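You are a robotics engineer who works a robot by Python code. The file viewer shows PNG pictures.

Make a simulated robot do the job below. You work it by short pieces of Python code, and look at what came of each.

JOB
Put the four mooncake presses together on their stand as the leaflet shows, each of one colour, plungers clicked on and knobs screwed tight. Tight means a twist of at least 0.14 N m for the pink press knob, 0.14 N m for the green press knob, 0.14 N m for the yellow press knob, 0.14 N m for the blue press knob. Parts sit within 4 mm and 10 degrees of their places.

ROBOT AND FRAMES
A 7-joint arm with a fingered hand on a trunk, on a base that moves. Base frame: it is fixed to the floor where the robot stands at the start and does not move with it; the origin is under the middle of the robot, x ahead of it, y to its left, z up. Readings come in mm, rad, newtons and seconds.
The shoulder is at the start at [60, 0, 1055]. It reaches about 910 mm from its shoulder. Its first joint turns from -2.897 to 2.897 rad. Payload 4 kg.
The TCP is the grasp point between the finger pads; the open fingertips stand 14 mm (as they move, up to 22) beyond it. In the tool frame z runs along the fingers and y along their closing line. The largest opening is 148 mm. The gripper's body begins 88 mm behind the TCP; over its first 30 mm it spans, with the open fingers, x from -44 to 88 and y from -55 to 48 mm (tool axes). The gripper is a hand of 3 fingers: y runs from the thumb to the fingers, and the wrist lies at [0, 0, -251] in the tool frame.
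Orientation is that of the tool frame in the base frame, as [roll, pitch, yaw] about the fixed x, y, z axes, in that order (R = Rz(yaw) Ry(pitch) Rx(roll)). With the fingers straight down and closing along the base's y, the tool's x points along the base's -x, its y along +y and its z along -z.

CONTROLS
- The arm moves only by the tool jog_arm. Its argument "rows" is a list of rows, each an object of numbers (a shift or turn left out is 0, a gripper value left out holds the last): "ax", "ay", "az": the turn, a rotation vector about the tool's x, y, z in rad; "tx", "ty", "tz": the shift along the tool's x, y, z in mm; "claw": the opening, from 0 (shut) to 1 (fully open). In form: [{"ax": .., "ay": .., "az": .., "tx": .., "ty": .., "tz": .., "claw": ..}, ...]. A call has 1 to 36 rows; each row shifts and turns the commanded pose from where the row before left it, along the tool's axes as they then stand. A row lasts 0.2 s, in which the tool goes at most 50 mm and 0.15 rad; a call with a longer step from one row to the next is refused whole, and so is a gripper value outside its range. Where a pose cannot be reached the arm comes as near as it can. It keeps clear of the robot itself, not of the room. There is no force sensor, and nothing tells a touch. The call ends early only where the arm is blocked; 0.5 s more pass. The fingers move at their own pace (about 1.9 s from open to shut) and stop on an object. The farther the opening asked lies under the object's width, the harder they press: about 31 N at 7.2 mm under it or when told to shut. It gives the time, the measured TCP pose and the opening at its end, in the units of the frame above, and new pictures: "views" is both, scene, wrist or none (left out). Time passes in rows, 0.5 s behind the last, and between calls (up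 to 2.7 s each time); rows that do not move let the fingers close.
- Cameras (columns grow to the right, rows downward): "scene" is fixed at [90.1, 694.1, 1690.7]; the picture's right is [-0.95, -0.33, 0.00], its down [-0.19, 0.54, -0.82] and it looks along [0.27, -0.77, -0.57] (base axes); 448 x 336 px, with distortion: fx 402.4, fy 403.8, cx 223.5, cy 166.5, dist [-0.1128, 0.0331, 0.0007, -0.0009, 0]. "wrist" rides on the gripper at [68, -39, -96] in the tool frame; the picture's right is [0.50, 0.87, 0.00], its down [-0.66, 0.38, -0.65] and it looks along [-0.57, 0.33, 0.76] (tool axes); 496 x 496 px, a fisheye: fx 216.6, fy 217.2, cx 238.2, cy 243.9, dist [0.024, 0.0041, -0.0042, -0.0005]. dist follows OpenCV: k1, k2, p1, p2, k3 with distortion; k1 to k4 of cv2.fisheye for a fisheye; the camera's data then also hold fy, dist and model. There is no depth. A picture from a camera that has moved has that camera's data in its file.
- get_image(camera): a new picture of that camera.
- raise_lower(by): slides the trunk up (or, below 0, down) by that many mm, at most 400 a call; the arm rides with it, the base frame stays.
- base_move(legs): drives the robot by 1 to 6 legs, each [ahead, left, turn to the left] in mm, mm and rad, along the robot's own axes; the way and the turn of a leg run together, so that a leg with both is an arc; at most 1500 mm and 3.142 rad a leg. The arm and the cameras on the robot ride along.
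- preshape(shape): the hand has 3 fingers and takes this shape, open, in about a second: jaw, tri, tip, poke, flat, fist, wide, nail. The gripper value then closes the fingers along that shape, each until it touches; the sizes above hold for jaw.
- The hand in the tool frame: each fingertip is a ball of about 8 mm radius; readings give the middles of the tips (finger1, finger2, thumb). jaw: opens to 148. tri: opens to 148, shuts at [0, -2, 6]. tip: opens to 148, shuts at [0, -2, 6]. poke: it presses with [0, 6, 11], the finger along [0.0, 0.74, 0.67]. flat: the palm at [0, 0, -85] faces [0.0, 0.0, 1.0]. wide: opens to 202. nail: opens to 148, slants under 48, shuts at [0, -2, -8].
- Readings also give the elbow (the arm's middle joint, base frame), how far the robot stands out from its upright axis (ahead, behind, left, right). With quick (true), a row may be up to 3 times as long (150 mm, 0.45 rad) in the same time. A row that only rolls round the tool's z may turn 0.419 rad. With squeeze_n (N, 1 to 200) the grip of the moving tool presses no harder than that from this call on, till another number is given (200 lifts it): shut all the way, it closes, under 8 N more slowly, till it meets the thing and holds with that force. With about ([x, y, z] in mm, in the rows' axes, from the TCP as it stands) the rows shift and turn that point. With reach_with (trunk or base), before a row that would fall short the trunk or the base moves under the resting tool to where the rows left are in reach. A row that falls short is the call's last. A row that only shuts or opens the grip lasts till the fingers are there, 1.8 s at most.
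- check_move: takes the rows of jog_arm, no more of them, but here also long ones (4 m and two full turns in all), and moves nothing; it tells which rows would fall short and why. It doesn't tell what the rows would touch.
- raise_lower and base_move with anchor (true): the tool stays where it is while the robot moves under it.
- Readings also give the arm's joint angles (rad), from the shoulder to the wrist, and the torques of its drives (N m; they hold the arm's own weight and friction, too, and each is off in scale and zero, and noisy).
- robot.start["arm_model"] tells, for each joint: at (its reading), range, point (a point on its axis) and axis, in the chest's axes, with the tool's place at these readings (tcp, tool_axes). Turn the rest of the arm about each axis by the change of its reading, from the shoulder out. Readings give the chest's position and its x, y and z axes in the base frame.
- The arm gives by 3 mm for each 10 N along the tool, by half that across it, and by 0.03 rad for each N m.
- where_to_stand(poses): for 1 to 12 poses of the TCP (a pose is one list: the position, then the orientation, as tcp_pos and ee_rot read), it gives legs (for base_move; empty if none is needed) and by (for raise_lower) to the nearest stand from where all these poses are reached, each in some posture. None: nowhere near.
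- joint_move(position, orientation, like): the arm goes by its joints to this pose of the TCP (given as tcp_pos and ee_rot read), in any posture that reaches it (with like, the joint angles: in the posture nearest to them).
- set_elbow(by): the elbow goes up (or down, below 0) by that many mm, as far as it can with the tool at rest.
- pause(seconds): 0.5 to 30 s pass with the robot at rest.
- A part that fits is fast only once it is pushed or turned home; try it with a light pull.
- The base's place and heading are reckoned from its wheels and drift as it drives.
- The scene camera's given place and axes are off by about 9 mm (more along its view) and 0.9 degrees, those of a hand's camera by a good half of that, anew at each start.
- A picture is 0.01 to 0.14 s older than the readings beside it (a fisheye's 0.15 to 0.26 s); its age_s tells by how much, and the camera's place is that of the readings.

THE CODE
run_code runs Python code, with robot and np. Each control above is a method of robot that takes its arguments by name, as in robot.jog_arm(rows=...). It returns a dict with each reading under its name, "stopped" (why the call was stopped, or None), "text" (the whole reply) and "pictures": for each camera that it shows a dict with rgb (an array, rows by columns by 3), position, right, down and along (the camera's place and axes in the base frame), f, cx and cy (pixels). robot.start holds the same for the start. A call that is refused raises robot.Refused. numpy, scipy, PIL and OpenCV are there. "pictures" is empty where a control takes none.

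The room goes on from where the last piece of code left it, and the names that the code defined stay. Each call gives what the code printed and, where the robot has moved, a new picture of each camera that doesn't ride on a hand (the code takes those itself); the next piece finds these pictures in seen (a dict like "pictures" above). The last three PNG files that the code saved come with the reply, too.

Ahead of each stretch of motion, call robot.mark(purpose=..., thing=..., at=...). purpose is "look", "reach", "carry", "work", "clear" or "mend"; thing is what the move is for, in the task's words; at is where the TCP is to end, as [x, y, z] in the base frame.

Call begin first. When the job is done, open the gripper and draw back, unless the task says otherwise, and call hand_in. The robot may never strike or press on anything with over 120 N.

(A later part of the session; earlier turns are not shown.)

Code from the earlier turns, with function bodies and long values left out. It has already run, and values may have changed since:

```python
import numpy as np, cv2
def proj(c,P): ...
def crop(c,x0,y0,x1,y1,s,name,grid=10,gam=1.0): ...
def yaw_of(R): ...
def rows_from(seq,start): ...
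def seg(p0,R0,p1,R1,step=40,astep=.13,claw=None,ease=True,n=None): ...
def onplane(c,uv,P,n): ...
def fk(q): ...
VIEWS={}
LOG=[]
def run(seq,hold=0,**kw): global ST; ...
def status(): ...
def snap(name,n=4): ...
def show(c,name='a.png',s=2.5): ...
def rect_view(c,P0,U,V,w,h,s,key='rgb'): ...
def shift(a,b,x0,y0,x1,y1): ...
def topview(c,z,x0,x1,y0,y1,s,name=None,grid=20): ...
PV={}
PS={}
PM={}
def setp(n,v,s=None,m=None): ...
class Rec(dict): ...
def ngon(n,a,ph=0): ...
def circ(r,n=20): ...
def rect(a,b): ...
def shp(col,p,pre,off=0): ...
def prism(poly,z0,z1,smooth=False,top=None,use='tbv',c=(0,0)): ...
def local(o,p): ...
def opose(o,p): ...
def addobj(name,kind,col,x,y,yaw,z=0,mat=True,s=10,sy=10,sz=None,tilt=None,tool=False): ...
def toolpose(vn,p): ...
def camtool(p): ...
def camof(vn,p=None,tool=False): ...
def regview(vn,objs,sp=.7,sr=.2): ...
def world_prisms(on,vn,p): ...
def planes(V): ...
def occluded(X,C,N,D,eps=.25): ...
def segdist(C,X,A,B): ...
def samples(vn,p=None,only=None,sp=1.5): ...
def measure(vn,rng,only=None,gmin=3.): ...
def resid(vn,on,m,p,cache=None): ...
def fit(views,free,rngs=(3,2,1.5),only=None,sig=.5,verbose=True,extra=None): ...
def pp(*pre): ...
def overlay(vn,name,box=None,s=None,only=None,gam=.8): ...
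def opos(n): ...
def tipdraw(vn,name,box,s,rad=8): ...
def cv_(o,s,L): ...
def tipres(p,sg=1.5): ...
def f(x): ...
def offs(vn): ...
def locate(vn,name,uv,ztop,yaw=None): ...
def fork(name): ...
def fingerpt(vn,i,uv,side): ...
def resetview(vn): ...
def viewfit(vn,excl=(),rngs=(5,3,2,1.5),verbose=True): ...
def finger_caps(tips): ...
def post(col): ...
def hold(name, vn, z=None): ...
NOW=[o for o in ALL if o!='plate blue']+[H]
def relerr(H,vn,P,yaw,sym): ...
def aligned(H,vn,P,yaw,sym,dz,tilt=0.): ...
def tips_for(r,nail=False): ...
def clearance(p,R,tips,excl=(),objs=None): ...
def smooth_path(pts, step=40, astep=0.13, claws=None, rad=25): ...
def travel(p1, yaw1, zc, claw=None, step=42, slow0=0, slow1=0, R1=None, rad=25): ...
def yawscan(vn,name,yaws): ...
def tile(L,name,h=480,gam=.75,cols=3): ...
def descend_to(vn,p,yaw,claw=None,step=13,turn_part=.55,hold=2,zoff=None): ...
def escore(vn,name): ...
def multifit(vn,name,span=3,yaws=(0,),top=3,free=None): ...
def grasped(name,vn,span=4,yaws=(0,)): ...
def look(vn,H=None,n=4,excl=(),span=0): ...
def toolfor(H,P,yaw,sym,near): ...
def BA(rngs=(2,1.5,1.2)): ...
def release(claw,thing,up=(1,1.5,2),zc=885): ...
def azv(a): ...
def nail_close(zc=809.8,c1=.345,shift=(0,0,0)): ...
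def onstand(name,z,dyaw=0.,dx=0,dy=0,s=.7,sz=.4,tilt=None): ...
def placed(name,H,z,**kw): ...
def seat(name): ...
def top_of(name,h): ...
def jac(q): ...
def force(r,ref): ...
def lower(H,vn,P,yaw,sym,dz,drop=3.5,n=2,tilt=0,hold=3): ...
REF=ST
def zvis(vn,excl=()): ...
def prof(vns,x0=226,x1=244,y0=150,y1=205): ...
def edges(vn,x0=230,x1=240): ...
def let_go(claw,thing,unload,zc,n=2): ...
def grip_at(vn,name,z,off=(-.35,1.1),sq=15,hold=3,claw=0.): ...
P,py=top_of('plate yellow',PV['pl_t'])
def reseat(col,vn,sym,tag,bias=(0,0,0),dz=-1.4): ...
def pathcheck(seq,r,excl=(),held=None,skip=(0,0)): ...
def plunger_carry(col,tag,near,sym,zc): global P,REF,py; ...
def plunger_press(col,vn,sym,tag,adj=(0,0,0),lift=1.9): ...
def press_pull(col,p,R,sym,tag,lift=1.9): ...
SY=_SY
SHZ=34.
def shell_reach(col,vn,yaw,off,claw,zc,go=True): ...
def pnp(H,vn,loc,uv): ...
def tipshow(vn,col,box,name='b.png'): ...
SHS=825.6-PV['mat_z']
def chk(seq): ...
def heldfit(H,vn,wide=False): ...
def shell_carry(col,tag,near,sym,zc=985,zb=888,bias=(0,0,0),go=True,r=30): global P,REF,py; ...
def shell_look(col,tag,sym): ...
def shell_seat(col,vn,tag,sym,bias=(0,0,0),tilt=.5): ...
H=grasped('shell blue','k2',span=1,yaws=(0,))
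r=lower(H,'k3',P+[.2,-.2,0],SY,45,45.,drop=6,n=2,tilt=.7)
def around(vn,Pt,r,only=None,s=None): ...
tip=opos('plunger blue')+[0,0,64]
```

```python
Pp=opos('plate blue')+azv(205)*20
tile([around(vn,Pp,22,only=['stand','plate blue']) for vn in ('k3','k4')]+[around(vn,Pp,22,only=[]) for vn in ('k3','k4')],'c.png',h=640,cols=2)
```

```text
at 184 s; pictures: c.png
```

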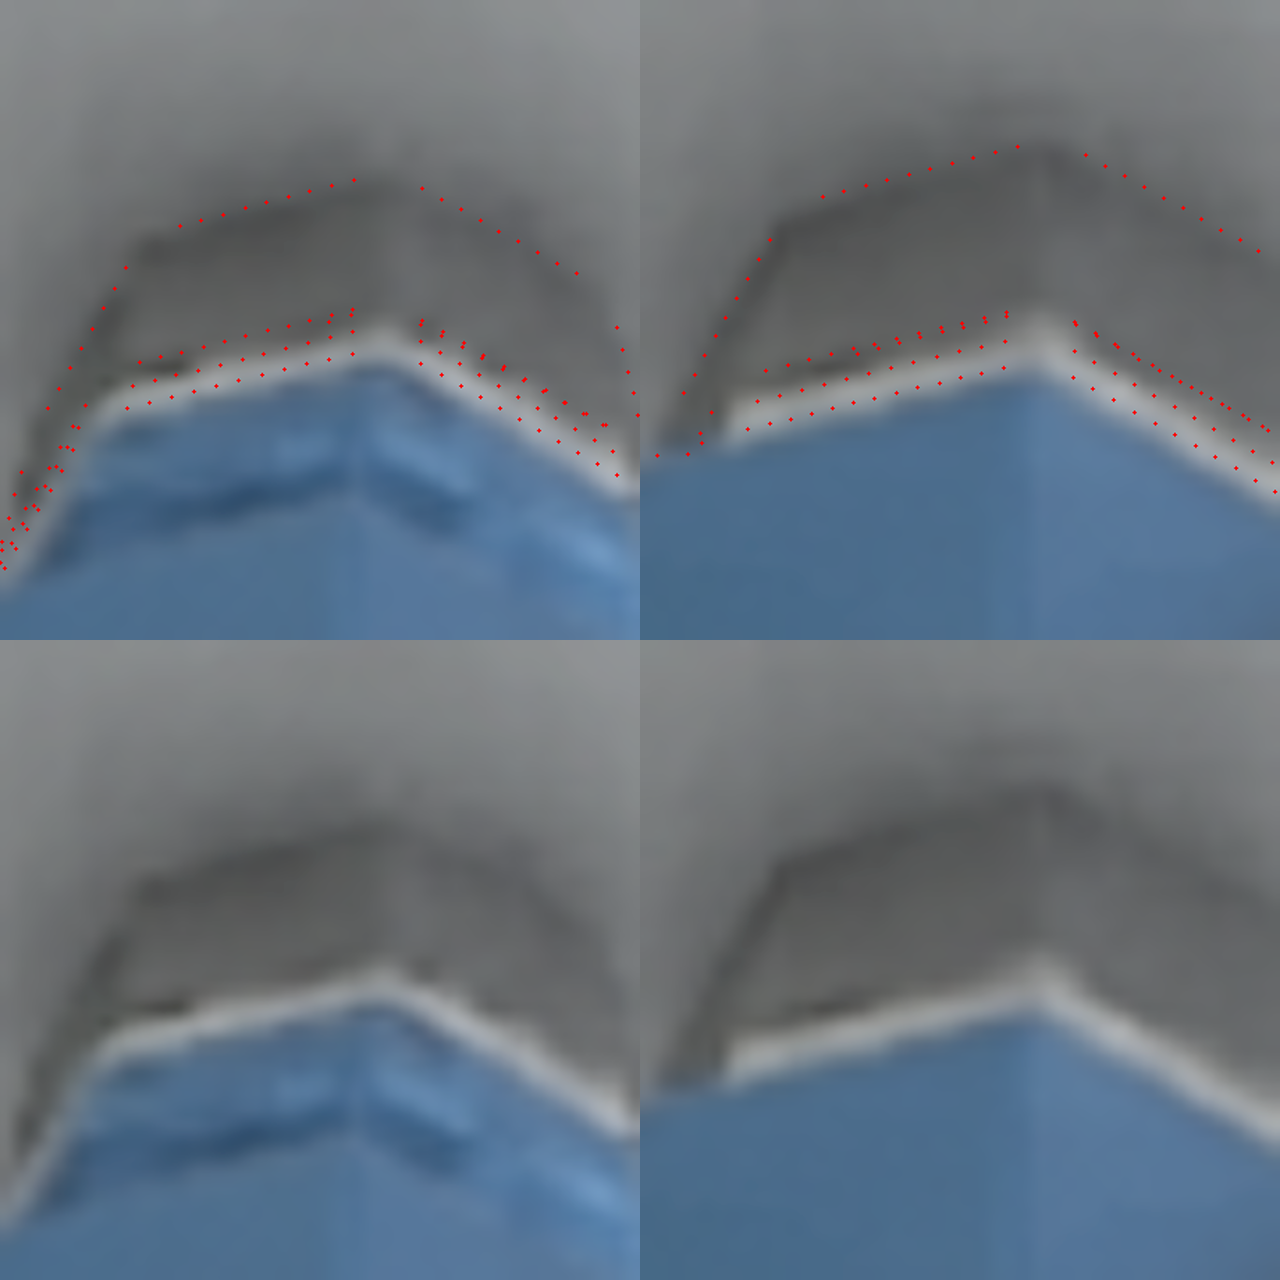

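```python
n='plunger blue';keep={k:(PV[k],PM[k],PS.get(k)) for k in PV if k.startswith(n+'.')}
for vn in ('t3','t4','t5','k1','k2'):
    for k,(v,m,s) in keep.items(): PV[k]=v
    setp(n+'.rx',0,2);setp(n+'.ry',0,2);PS[n+'.z']=.7;PS[n+'.x']=PS[n+'.y']=1.5
    fit([vn],[n+'.'],rngs=(3,2,1.5,1.2),only=[n]);pp(n+'.')
for k in ('.rx','.ry'): PV.pop(n+k);PS.pop(n+k)
for k,(v,m,s) in keep.items(): PV[k]=v;PM[k]=m;PS[k]=s or .4
overlay('k2','b.png',(240,0,400,120));tile([around(vn,tip,24) for vn in ('t5',)],'c.png',h=600,cols=1)
```

```text
t3 n 234 med|r| 0.27; 
plunger blue.x=-1.49(0.20) plunger blue.y=-134.57(0.17) plunger blue.yaw=-1.53(1.28) plunger blue.z=52.47(0.59) plunger blue.rx=0.78(0.22) plunger blue.ry=0.96(0.31)
t4 n 261 med|r| 0.17; 
plunger blue.x=-0.14(0.18) plunger blue.y=-135.46(0.14) plunger blue.yaw=0.27(1.13) plunger blue.z=52.48(0.45) plunger blue.rx=-0.07(0.20) plunger blue.ry=-0.36(0.29)
t5 n 348 med|r| 0.32; 
plunger blue.x=-1.44(0.11) plunger blue.y=-134.04(0.09) plunger blue.yaw=1.46(0.74) plunger blue.z=53.08(0.24) plunger blue.rx=0.59(0.26) plunger blue.ry=1.83(0.44)
k1 n 288 med|r| 0.51; 
plunger blue.x=0.45(0.07) plunger blue.y=-135.11(0.07) plunger blue.yaw=0.05(0.36) plunger blue.z=52.62(0.29) plunger blue.rx=-1.04(0.31) plunger blue.ry=-2.99(0.55)
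k2 n 298 med|r| 0.49; 
plunger blue.x=0.48(0.07) plunger blue.y=-135.19(0.07) plunger blue.yaw=0.15(0.32) plunger blue.z=52.98(0.31) plunger blue.rx=-1.00(0.28) plunger blue.ry=-2.74(0.48)
at 184 s; pictures: b.png, c.png
```

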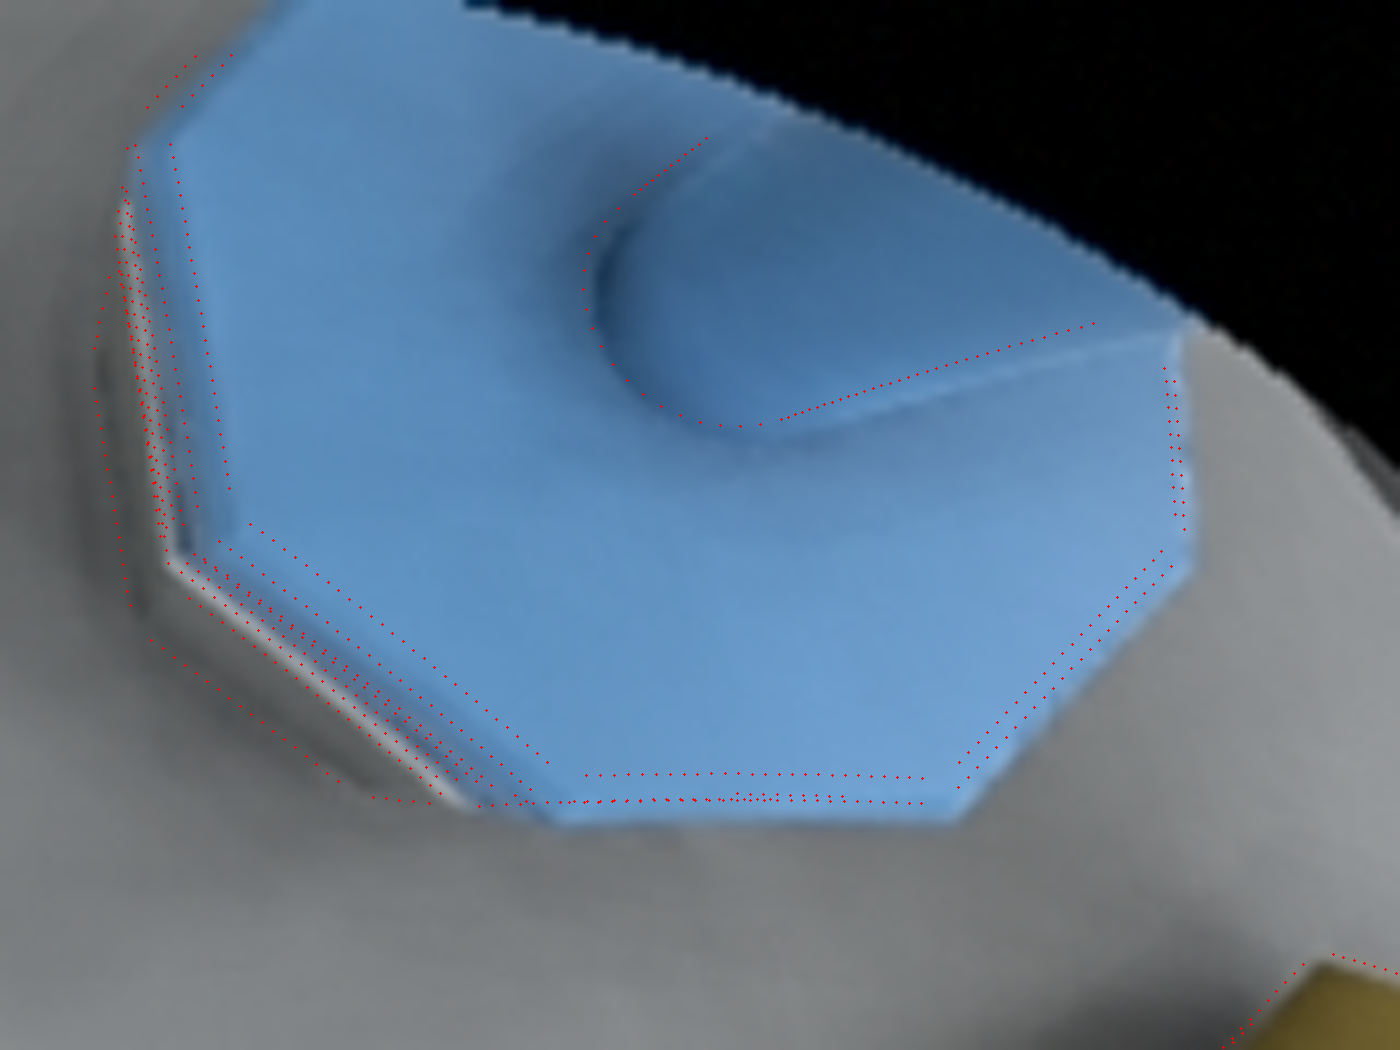

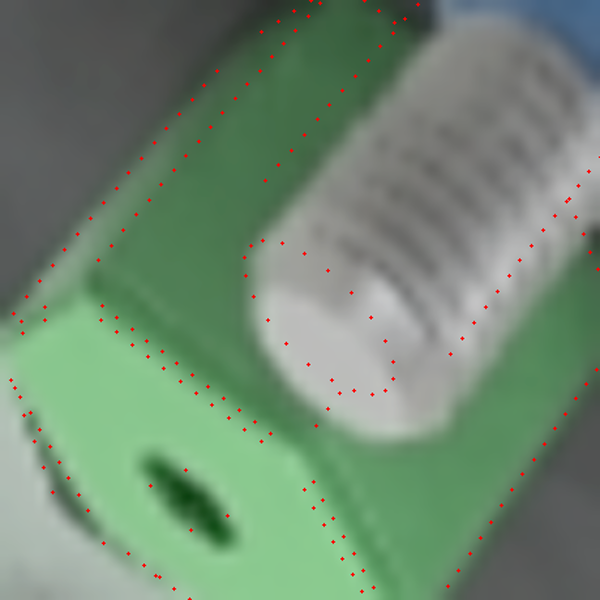

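```python
e=shell_seat('blue','k4','k5',45,bias=(.8,.4,0))
```

```text
part-target [-0.826 -0.994 44.331] yaw err -0.60 tilt [0.37  0.055]
t 184.8 tcp [ 420.1 -437.1  894.1] err [0.961 0.794 1.801] yaw -5.09 rerr [-0.233 -0.097 -0.162] w 45.9 q [-0.49, 0.274, -0.93, 2.325, 0.346, 0.66, -2.178] tau [-0.29, -6.73, -0.26, -3.55, -0.16, 0.07, 0.12] chest [59.1, -320.8, 1055.9]
[ 0.859 -0.095 -2.348]
t 186.7 tcp [ 418.9 -438.7  859.2] err [-0.239 -0.806  2.401] yaw -5.09 rerr [-0.233 -0.097 -0.162] w 46.2 q [-0.37, 0.363, -0.812, 2.351, 0.48, 0.569, -2.3] tau [0.28, -5.9, -0.11, -1.78, -0.17, -0.08, 0.12] chest [58.7, -320.6, 1055.9]
[1.547 0.808 2.83 ]
k5 n 595 med|r| 0.23; 
scores [0.44, 0.44, 0.45, 0.45, 0.54] H shell blue.x=-0.93(0.21) H shell blue.y=-0.58(0.24) H shell blue.yaw=0.48(0.55) H shell blue.z=-33.09(0.37) H shell blue.rx=0.56(0.28) H shell blue.ry=1.30(0.19)
part-target [-0.195 -0.077  0.438] yaw err 0.22 tilt [-0.322  0.451]
at 187 s; pictures: scene, b.png
```

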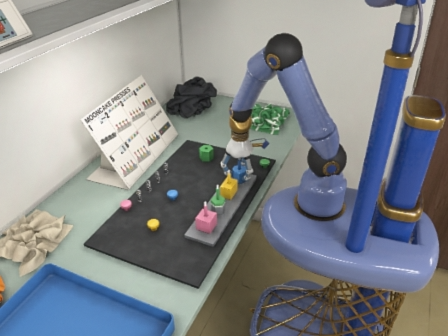

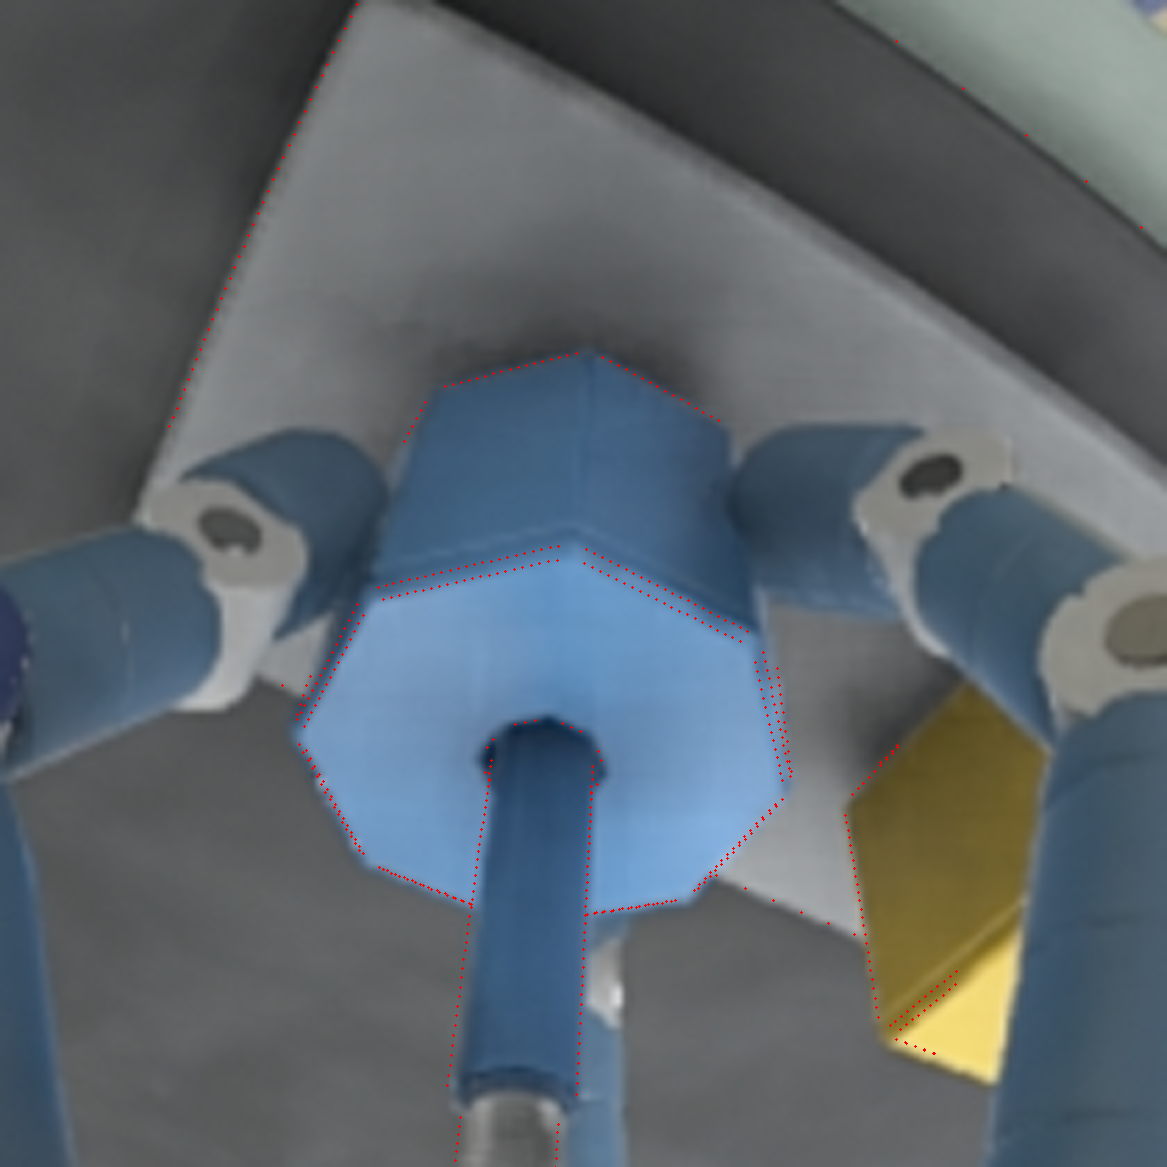

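```python
let_go(.42,'blue shell',2.,958,n=1)
placed('shell blue',H,SHS+.3)
shell_reach('green','h1',PV['shell green.yaw']-30,(-.35,1.1),.48,958)
```

```text
t 188.1 tcp [ 418.9 -438.8  859. ] err [-0.239 -0.906  0.201] yaw -5.09 rerr [-0.233 -0.097 -0.162] w 61.8 q [-0.368, 0.363, -0.81, 2.353, 0.48, 0.567, -2.3] tau [-0.09, -7.95, -0.34, -3.23, -0.12, 0.13, 0.07] chest [59.0, -320.8, 1055.9]
min clearance (31.3, 'plunger blue', 4) of 12
[ 591.573 -560.447  841.169] [(4.7, 'shell green'), (114.9, 'plunger blue')]
t 191.1 tcp [ 590.6 -561.1  843.1] err [-0.973 -0.653  1.431] yaw -46.44 rerr [-0.103 -0.224 -0.014] w 70.5 q [-0.056, 0.935, -0.831, 1.511, 0.763, 1.035, -1.733] tau [0.06, -15.84, -3.29, -3.53, -0.15, 0.11, 0.11] chest [59.1, -320.8, 1055.8]
h1 n 51 med|r| 0.04; 
h1 n 432 med|r| 0.16; 
shell green.x=592.07(0.06) shell green.y=-559.52(0.07) shell green.yaw=-16.23(0.26) shell green.z=0.00(0.00)
at 191 s; pictures: scene, a.png
```

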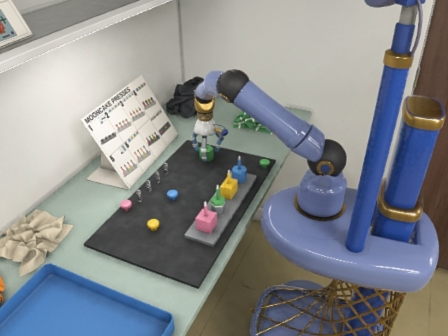

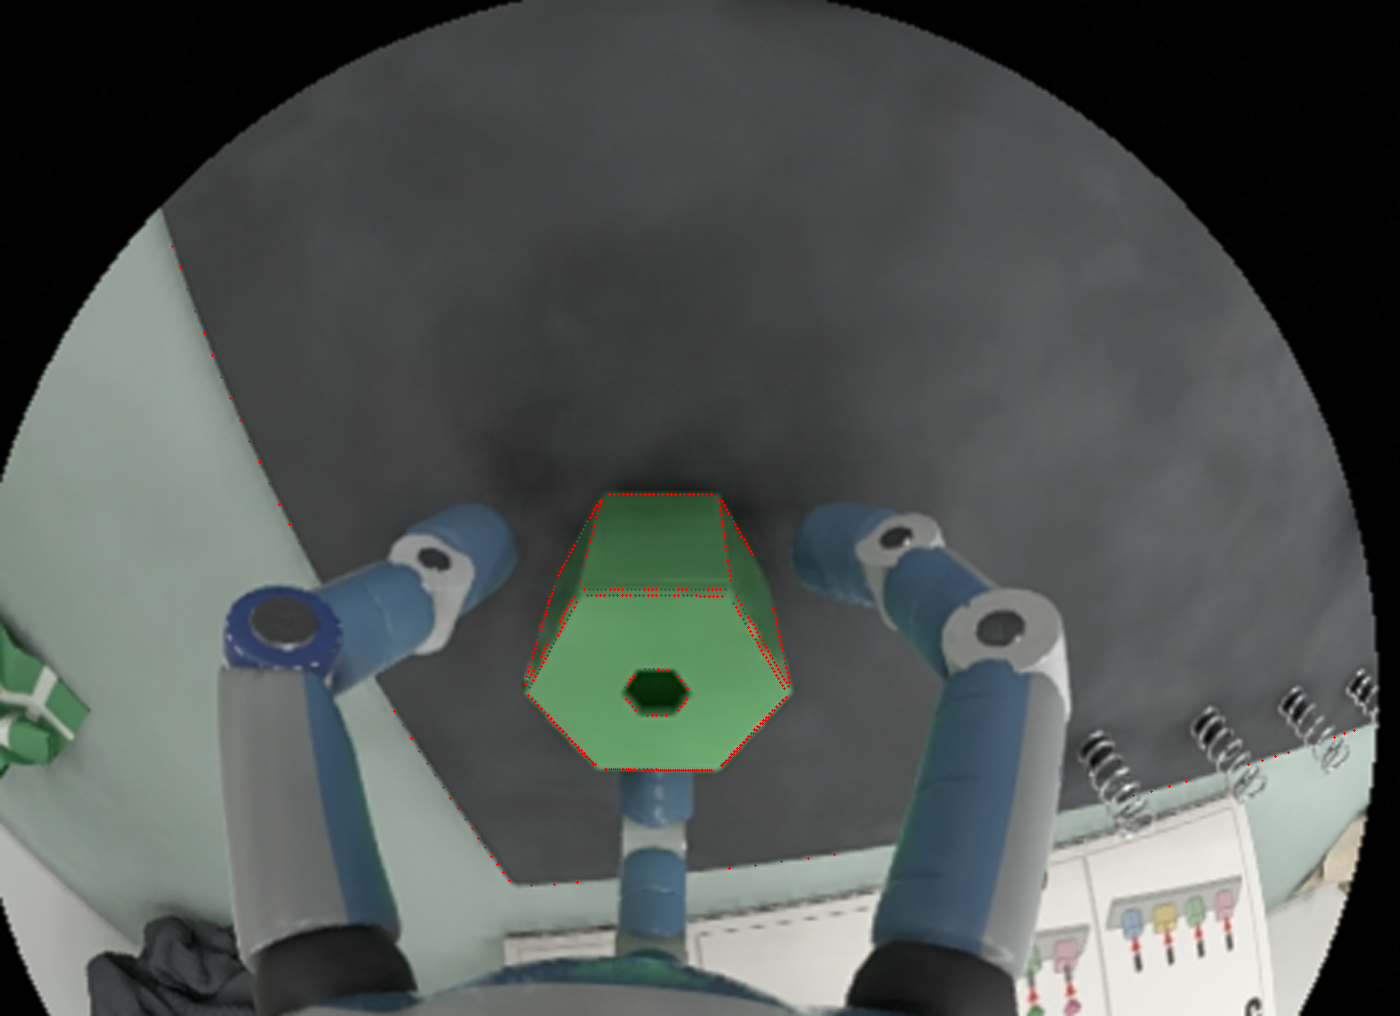

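```python
grip_at('h1','shell green',PV['mat_z']+SHZ,off=(-.35,1.1),sq=15,hold=2)
H=grasped('shell green','h2',span=1,yaws=(0,));VIEWS['h2']['objs']=list(NOW);sc=heldfit(H,'h2')
if sc<.5 and abs(PV[H+'.rx'])<3 and abs(PV[H+'.ry'])<3: shell_carry('green','h3',-35,60,r=30,zc=990)
```

```text
corr [-0.205  0.705 -1.351]
t 193.2 tcp [ 592.  -558.6  840.9] err [0.631 1.141 0.581] yaw -46.44 rerr [-0.182 -0.141 -0.014] w 43.7 q [-0.059, 0.935, -0.829, 1.518, 0.764, 1.03, -1.733] tau [0.05, -15.45, -3.41, -3.77, -0.13, 0.15, 0.1] chest [59.2, -320.8, 1055.8]
[[26.1, 14.8, 5.1], [-25.8, 15.4, 5.9], [0.2, -26.6, 5.7]]
h2 n 50 med|r| 0.04; 
scores [0.51, 0.75, 0.75] shell green.x=593.91(0.10) shell green.y=-557.98(0.27) shell green.yaw=-16.28(0.52) shell green.z=0.00(0.00)
H shell green.x=0.84(0.00) H shell green.y=2.67(0.00) H shell green.yaw=30.30(0.00) H shell green.z=-34.25(0.00) H shell green.rx=0.00(0.00) H shell green.ry=0.00(0.00)
scores [0.4, 0.4, 0.4, 0.4, 0.4] H shell green.x=-0.13(0.19) H shell green.y=1.92(0.22) H shell green.yaw=29.98(0.32) H shell green.z=-33.40(0.25) H shell green.rx=-0.57(0.29) H shell green.ry=0.65(0.21)
[ 433.875 -261.027  921.395] -34.88700551724353 -4.904788590377404
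end clearance 30 [(-5.8, 'stand'), (8.8, 'shell yellow')]
end clearance 35 [(-0.6, 'stand'), (6.0, 'shell yellow')]
min clearance (34.4, 'held-plunger yellow', 11) of 16
t 197.1 tcp [ 433.  -261.8  921.9] err [-0.875 -0.773  0.505] yaw -34.87 rerr [-0.009  0.146  0.017] w 43.8 q [-1.237, 0.246, -1.143, 2.285, 0.321, 0.782, -1.093] tau [-0.18, -5.55, -0.38, -4.15, -0.18, 0.14, 0.11] chest [59.0, -320.6, 1054.6]
h3 n 997 med|r| 0.28; 
scores [0.4, 0.4, 0.4, 0.4, 0.41] H shell green.x=-0.27(0.17) H shell green.y=2.26(0.18) H shell green.yaw=29.42(0.29) H shell green.z=-33.07(0.25) H shell green.rx=-0.09(0.24) H shell green.ry=1.22(0.19)
part-target [-0.291 -0.519 62.17 ] yaw err -0.64 tilt [0.693 1.177]
at 197 s; pictures: scene, b.png
```

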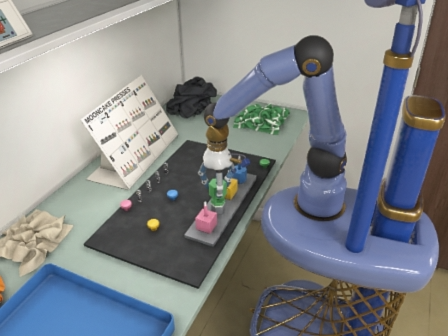

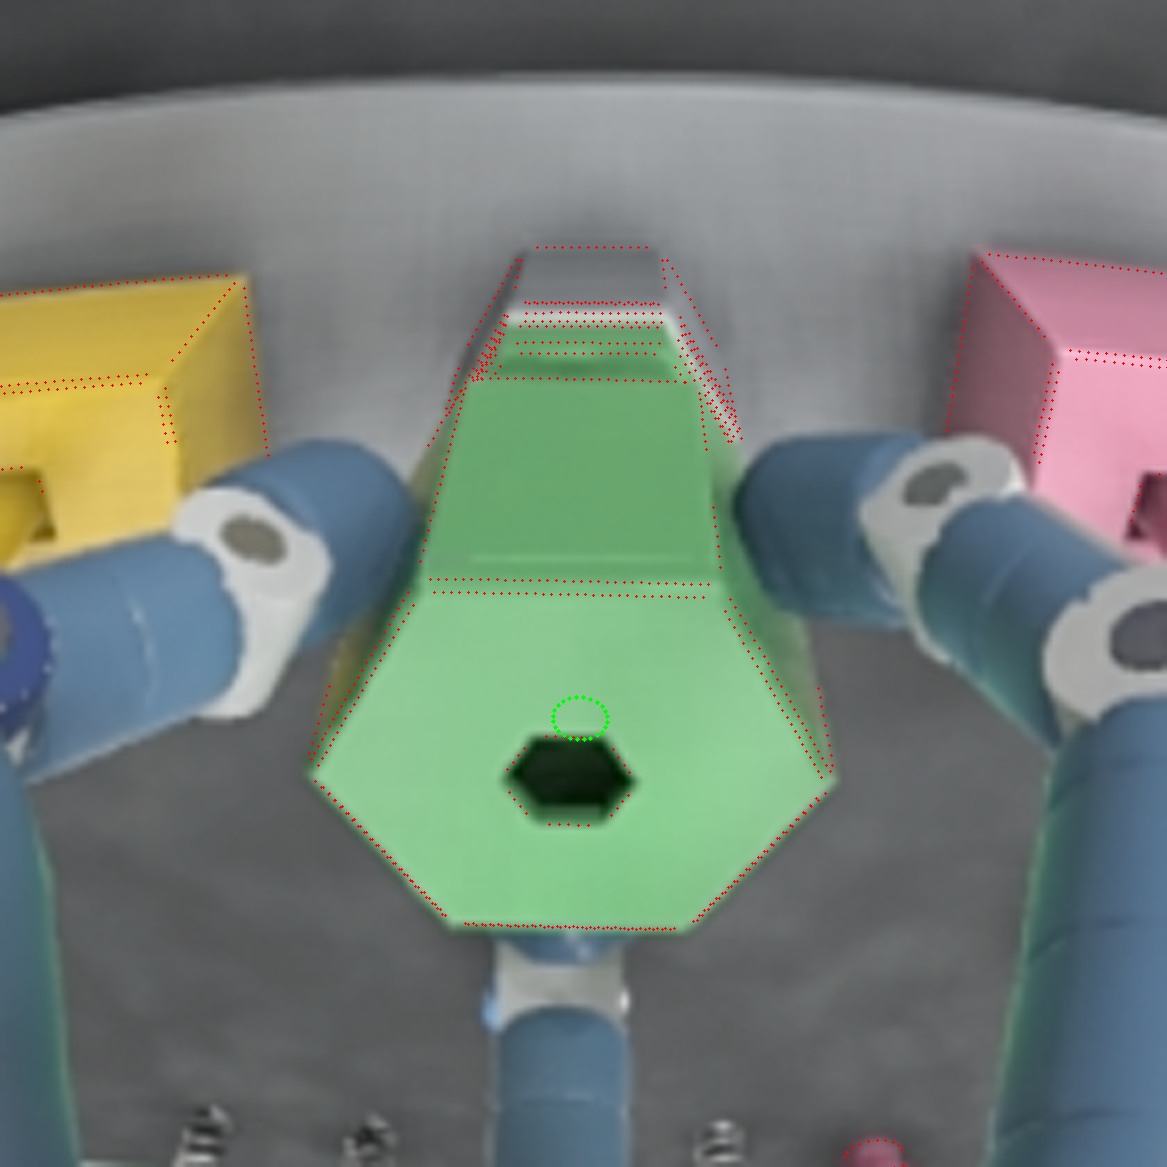

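```python
r=lower(H,'h3',P+[-.2,0,0],SY,60,45.,drop=5,n=2,tilt=.5);print(force(r,REF))
e=shell_look('green','h4',60)
for i,q in enumerate(LOG[-22:]): print(q['t'],q['tcp_pos'],q['grip_width'],q['fingertips'])
```

```text
part-target [-0.091 -0.519 62.17 ] yaw err -0.64 tilt [0.693 1.177]
t 198.4 tcp [ 433.8 -261.3  905. ] err [ 0.153 -0.977  0.775] yaw -34.47 rerr [ 0.093  0.067 -0.223] w 43.8 q [-1.21, 0.295, -1.112, 2.311, 0.394, 0.728, -1.157] tau [-0.14, -6.01, -0.42, -4.06, -0.13, 0.13, 0.11] chest [58.9, -320.7, 1054.8]
[ 0.054 -0.121 -0.293]
h4 n 962 med|r| 0.26; 
scores [0.42, 0.42, 0.42, 0.53, 0.61] H shell green.x=-0.29(0.23) H shell green.y=2.24(0.26) H shell green.yaw=29.70(0.36) H shell green.z=-33.02(0.36) H shell green.rx=-0.08(0.33) H shell green.ry=1.01(0.28)
part-target [-0.162  1.374 45.657] yaw err 0.10 tilt [0.329 0.363]
156.5 [445.1, -170.8, 880.1] 50.4 [[29.2, 15.7, 4.3], [-22.7, 13.7, 3.7], [0.3, -29.8, 4.7]]
158.0 [446.0, -171.3, 861.4] 50.5 [[29.6, 15.7, 4.0], [-22.2, 13.2, 4.7], [0.3, -30.7, 5.1]]
158.7 [447.3, -170.9, 860.8] 50.9 [[29.6, 15.7, 4.0], [-22.2, 13.2, 4.7], [-0.4, -30.7, 3.9]]
160.2 [446.2, -171.6, 858.4] 67.2 [[36.7, 20.7, 5.7], [-34.6, 20.0, 4.4], [-0.2, -41.3, 5.6]]
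163.9 [681.4, -157.9, 842.8] 73.9 [[39.1, 22.1, 5.8], [-38.8, 22.6, 5.4], [0.2, -45.0, 5.7]]
166.3 [681.6, -157.6, 842.0] 42.9 [[24.1, 14.1, 5.1], [-25.3, 13.8, 4.9], [-0.4, -25.2, 5.3]]
170.2 [426.1, -357.6, 920.3] 41.6 [[24.1, 14.1, 5.1], [-25.3, 13.8, 4.9], [0.6, -24.0, 4.5]]
171.5 [427.0, -358.3, 902.7] 42.1 [[24.1, 14.1, 5.1], [-25.3, 13.8, 4.9], [0.6, -24.0, 4.5]]
172.5 [427.3, -357.9, 892.0] 41.4 [[24.0, 15.2, 4.9], [-24.0, 15.2, 5.5], [-0.2, -24.3, 4.7]]
174.4 [427.7, -358.7, 858.2] 41.8 [[24.0, 15.2, 4.9], [-24.3, 14.2, 5.2], [0.2, -23.7, 4.0]]
175.1 [426.9, -354.1, 859.2] 45.4 [[26.6, 15.2, 5.5], [-27.2, 15.0, 5.0], [0.8, -29.1, 5.3]]
177.6 [525.7, -413.8, 842.3] 70.4 [[36.9, 22.3, 6.0], [-37.1, 21.5, 6.6], [0.3, -42.6, 6.8]]
179.6 [525.0, -412.8, 841.8] 45.9 [[27.5, 15.9, 5.4], [-26.3, 15.7, 5.0], [0.2, -28.9, 5.3]]
182.4 [421.4, -440.3, 923.3] 46.1 [[27.0, 15.0, 4.5], [-25.8, 15.4, 4.7], [-0.5, -29.6, 6.8]]
183.9 [418.6, -439.0, 902.8] 45.9 [[26.0, 14.5, 5.4], [-26.1, 15.0, 5.3], [-0.5, -29.6, 6.8]]
184.8 [420.1, -437.1, 894.1] 45.9 [[26.0, 14.5, 5.4], [-26.1, 15.0, 5.3], [-0.5, -29.6, 6.8]]
186.7 [418.9, -438.7, 859.2] 46.2 [[26.6, 13.9, 4.8], [-26.1, 15.0, 5.3], [-0.5, -29.6, 6.8]]
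188.1 [418.9, -438.8, 859.0] 61.8 [[33.5, 19.9, 5.8], [-33.4, 18.9, 6.0], [0.3, -39.2, 6.2]]
191.1 [590.6, -561.1, 843.1] 70.5 [[37.5, 21.9, 5.8], [-36.9, 21.9, 6.3], [0.1, -43.3, 6.2]]
193.2 [592.0, -558.6, 840.9] 43.7 [[26.1, 14.8, 5.1], [-25.8, 15.4, 5.9], [0.2, -26.6, 5.7]]
197.1 [433.0, -261.8, 921.9] 43.8 [[26.1, 14.8, 5.1], [-25.4, 15.1, 5.5], [0.2, -26.6, 5.7]]
198.4 [433.8, -261.3, 905.0] 43.8 [[26.1, 14.8, 5.1], [-25.4, 15.1, 5.5], [0.2, -26.6, 5.7]]
at 198 s; pictures: scene, b.png
```

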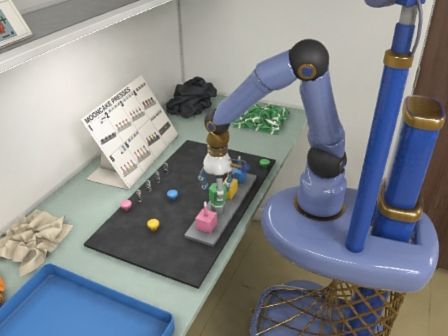

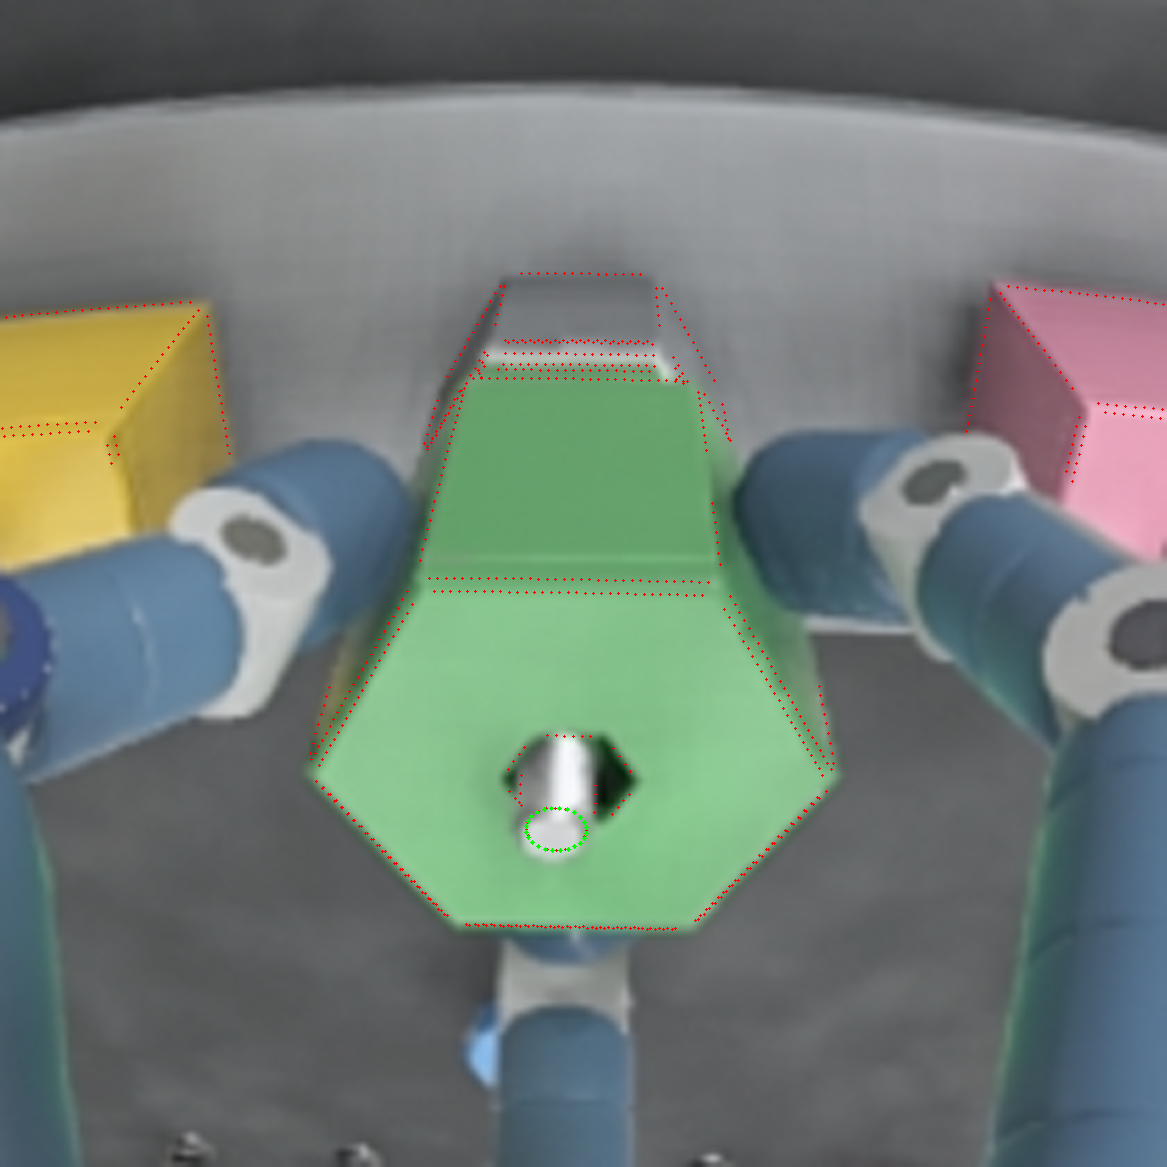

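```python
e=shell_seat('green','h4','h5',60,bias=(.2,0,0))
```

```text
part-target [-0.362  1.374 45.657] yaw err 0.10 tilt [0.329 0.363]
t 199.4 tcp [ 433.1 -260.7  892.1] err [-0.801  0.899 -0.47 ] yaw -34.47 rerr [-0.341  0.103 -0.131] w 43.8 q [-1.161, 0.33, -1.065, 2.321, 0.436, 0.693, -1.196] tau [-0.29, -6.35, -0.7, -3.43, -0.12, 0.05, 0.11] chest [58.9, -320.6, 1054.8]
[0.055 0.125 0.931]
t 201.3 tcp [ 434.  -261.3  859.8] err [0.099 0.299 2.73 ] yaw -34.47 rerr [-0.214  0.085 -0.129] w 43.8 q [-1.03, 0.408, -0.927, 2.347, 0.565, 0.607, -1.307] tau [0.08, -6.41, -0.41, -1.84, -0.16, -0.01, 0.08] chest [58.7, -320.7, 1054.9]
[0.687 1.018 4.057]
h5 n 848 med|r| 0.35; 
scores [0.43, 0.43, 0.43, 0.43, 0.43] H shell green.x=-0.03(0.19) H shell green.y=2.42(0.21) H shell green.yaw=30.10(0.27) H shell green.z=-32.90(0.29) H shell green.rx=-0.03(0.29) H shell green.ry=0.95(0.21)
part-target [ 0.571 -0.718  0.369] yaw err 0.54 tilt [-0.014  0.05 ]
at 201 s; pictures: scene, b.png
```

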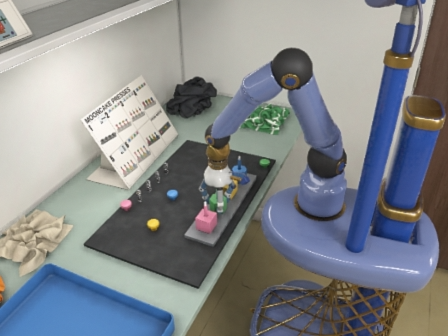

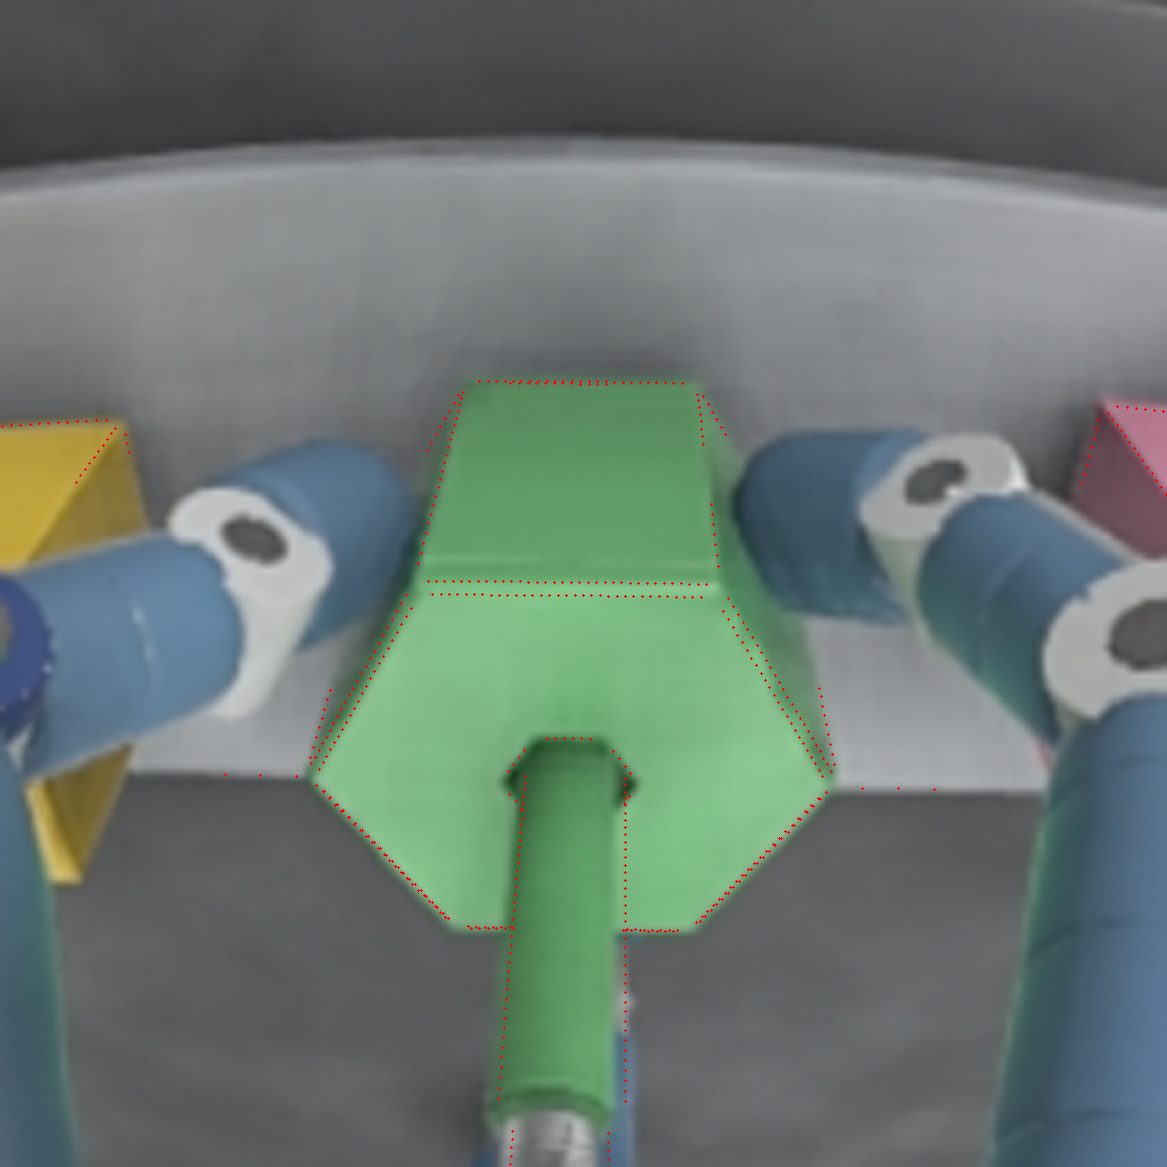

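```python
def avgview(vn): return VIEWS[vn]
crop(VIEWS['t1'],20,75,150,200,9,'a.png',grid=10,gam=.8)
crop(VIEWS['h1'],375,225,495,305,11,'b.png',grid=10,gam=.8)
for vn in VIEWS:
    v=VIEWS[vn]
    if v['model']!='fisheye' or 'objs' not in v: continue
    o=[]
    for i in range(4):
        Pt=opos('spring %d'%i)+[-7,2,19];c=camof(vn);u,w=proj(c,np.array([Pt]))[0];d=np.linalg.norm(c['position']-Pt)
        if np.hypot(u-238,w-244)<240 and w<335 and d<260 and (Pt-c['position'])@c['along']>0: o.append((i,round(u),round(w),round(d)))
    if o: print(vn,o)
```

```text
v2b [(3, 298, 37, 257)]
b1 [(3, 416, 172, 219)]
b2 [(3, 449, 204, 195)]
b3 [(3, 448, 202, 194)]
b4 [(2, 462, 187, 259), (3, 424, 183, 213)]
b5 [(3, 426, 215, 236)]
b6 [(3, 451, 243, 217)]
b7 [(3, 455, 246, 215)]
b8 [(3, 456, 247, 214)]
b9 [(3, 456, 249, 214)]
b10 [(3, 436, 225, 227)]
g1 [(0, 219, 297, 241), (1, 161, 288, 245)]
g2 [(0, 297, 326, 212)]
g3 [(0, 298, 332, 209)]
g4 [(0, 294, 311, 220), (1, 236, 326, 239)]
y1 [(0, 418, 135, 176), (1, 362, 200, 169), (2, 311, 254, 185), (3, 269, 293, 216)]
y2 [(0, 453, 148, 156), (1, 389, 224, 147), (2, 326, 284, 163), (3, 278, 322, 198)]
y3 [(0, 460, 154, 153), (1, 393, 231, 144), (2, 328, 291, 161), (3, 278, 328, 196)]
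y4 [(0, 434, 141, 168), (1, 376, 211, 160), (2, 320, 268, 176), (3, 276, 307, 208)]
p1 [(3, 234, 18, 144)]
p5 [(3, 239, 5, 121)]
e1 [(1, 466, 193, 225), (2, 418, 201, 181), (3, 348, 213, 151)]
e2 [(1, 463, 197, 221), (2, 413, 205, 179), (3, 342, 218, 150)]
t1 [(0, 112, 167, 150), (1, 55, 96, 166)]
t2 [(0, 110, 167, 149), (1, 53, 95, 166)]
h1 [(3, 391, 276, 245)]
h2 [(3, 390, 278, 244)]
at 201 s; pictures: a.png, b.png
```

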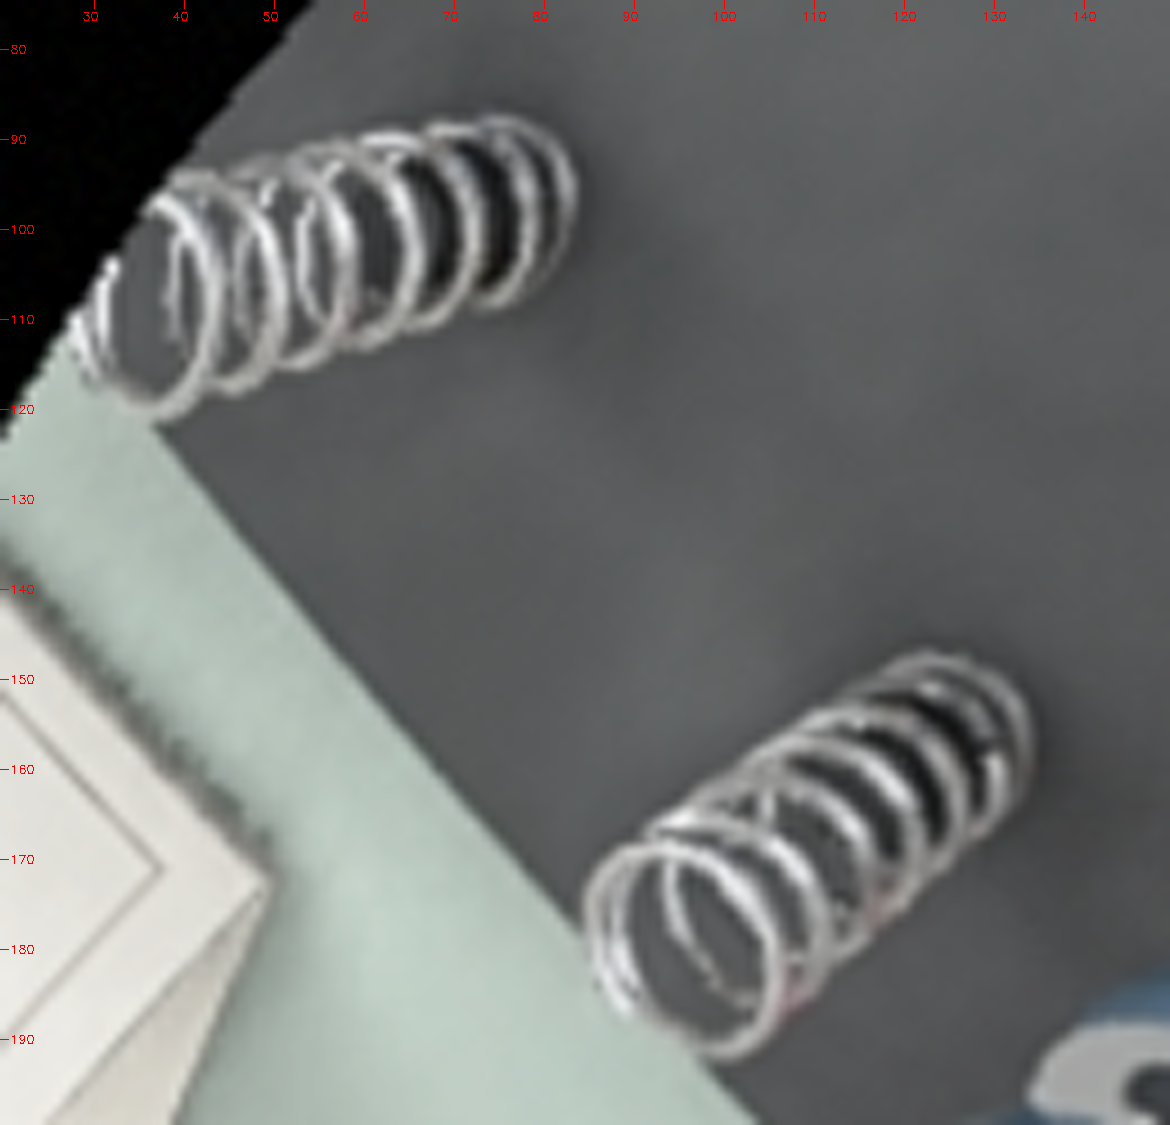

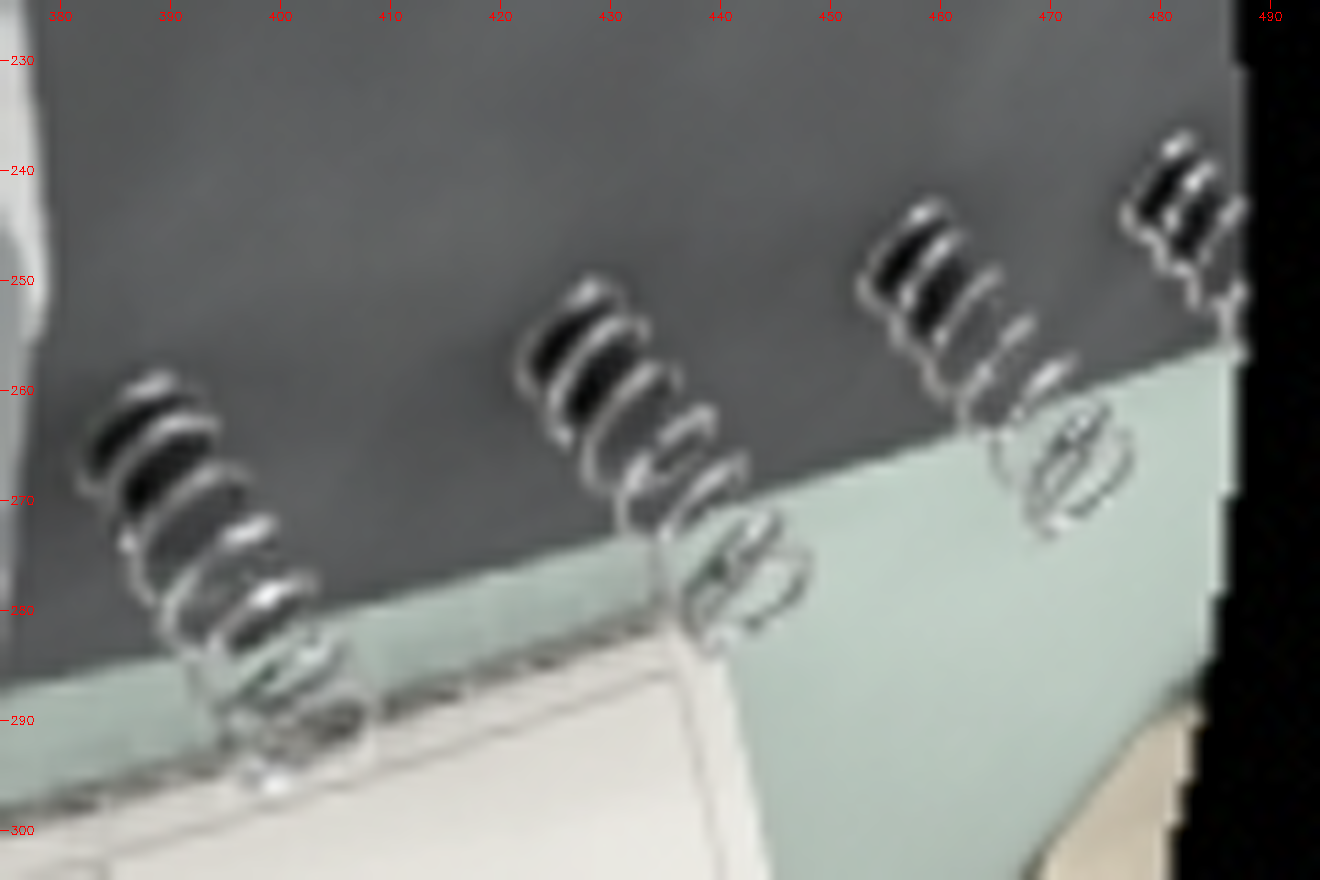

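```python
crop(VIEWS['y1'],250,100,450,320,6,'a.png',grid=10,gam=.8)
crop(VIEWS['e1'],320,170,490,250,8,'b.png',grid=10,gam=.8)
```

```text
at 201 s; pictures: a.png, b.png
```

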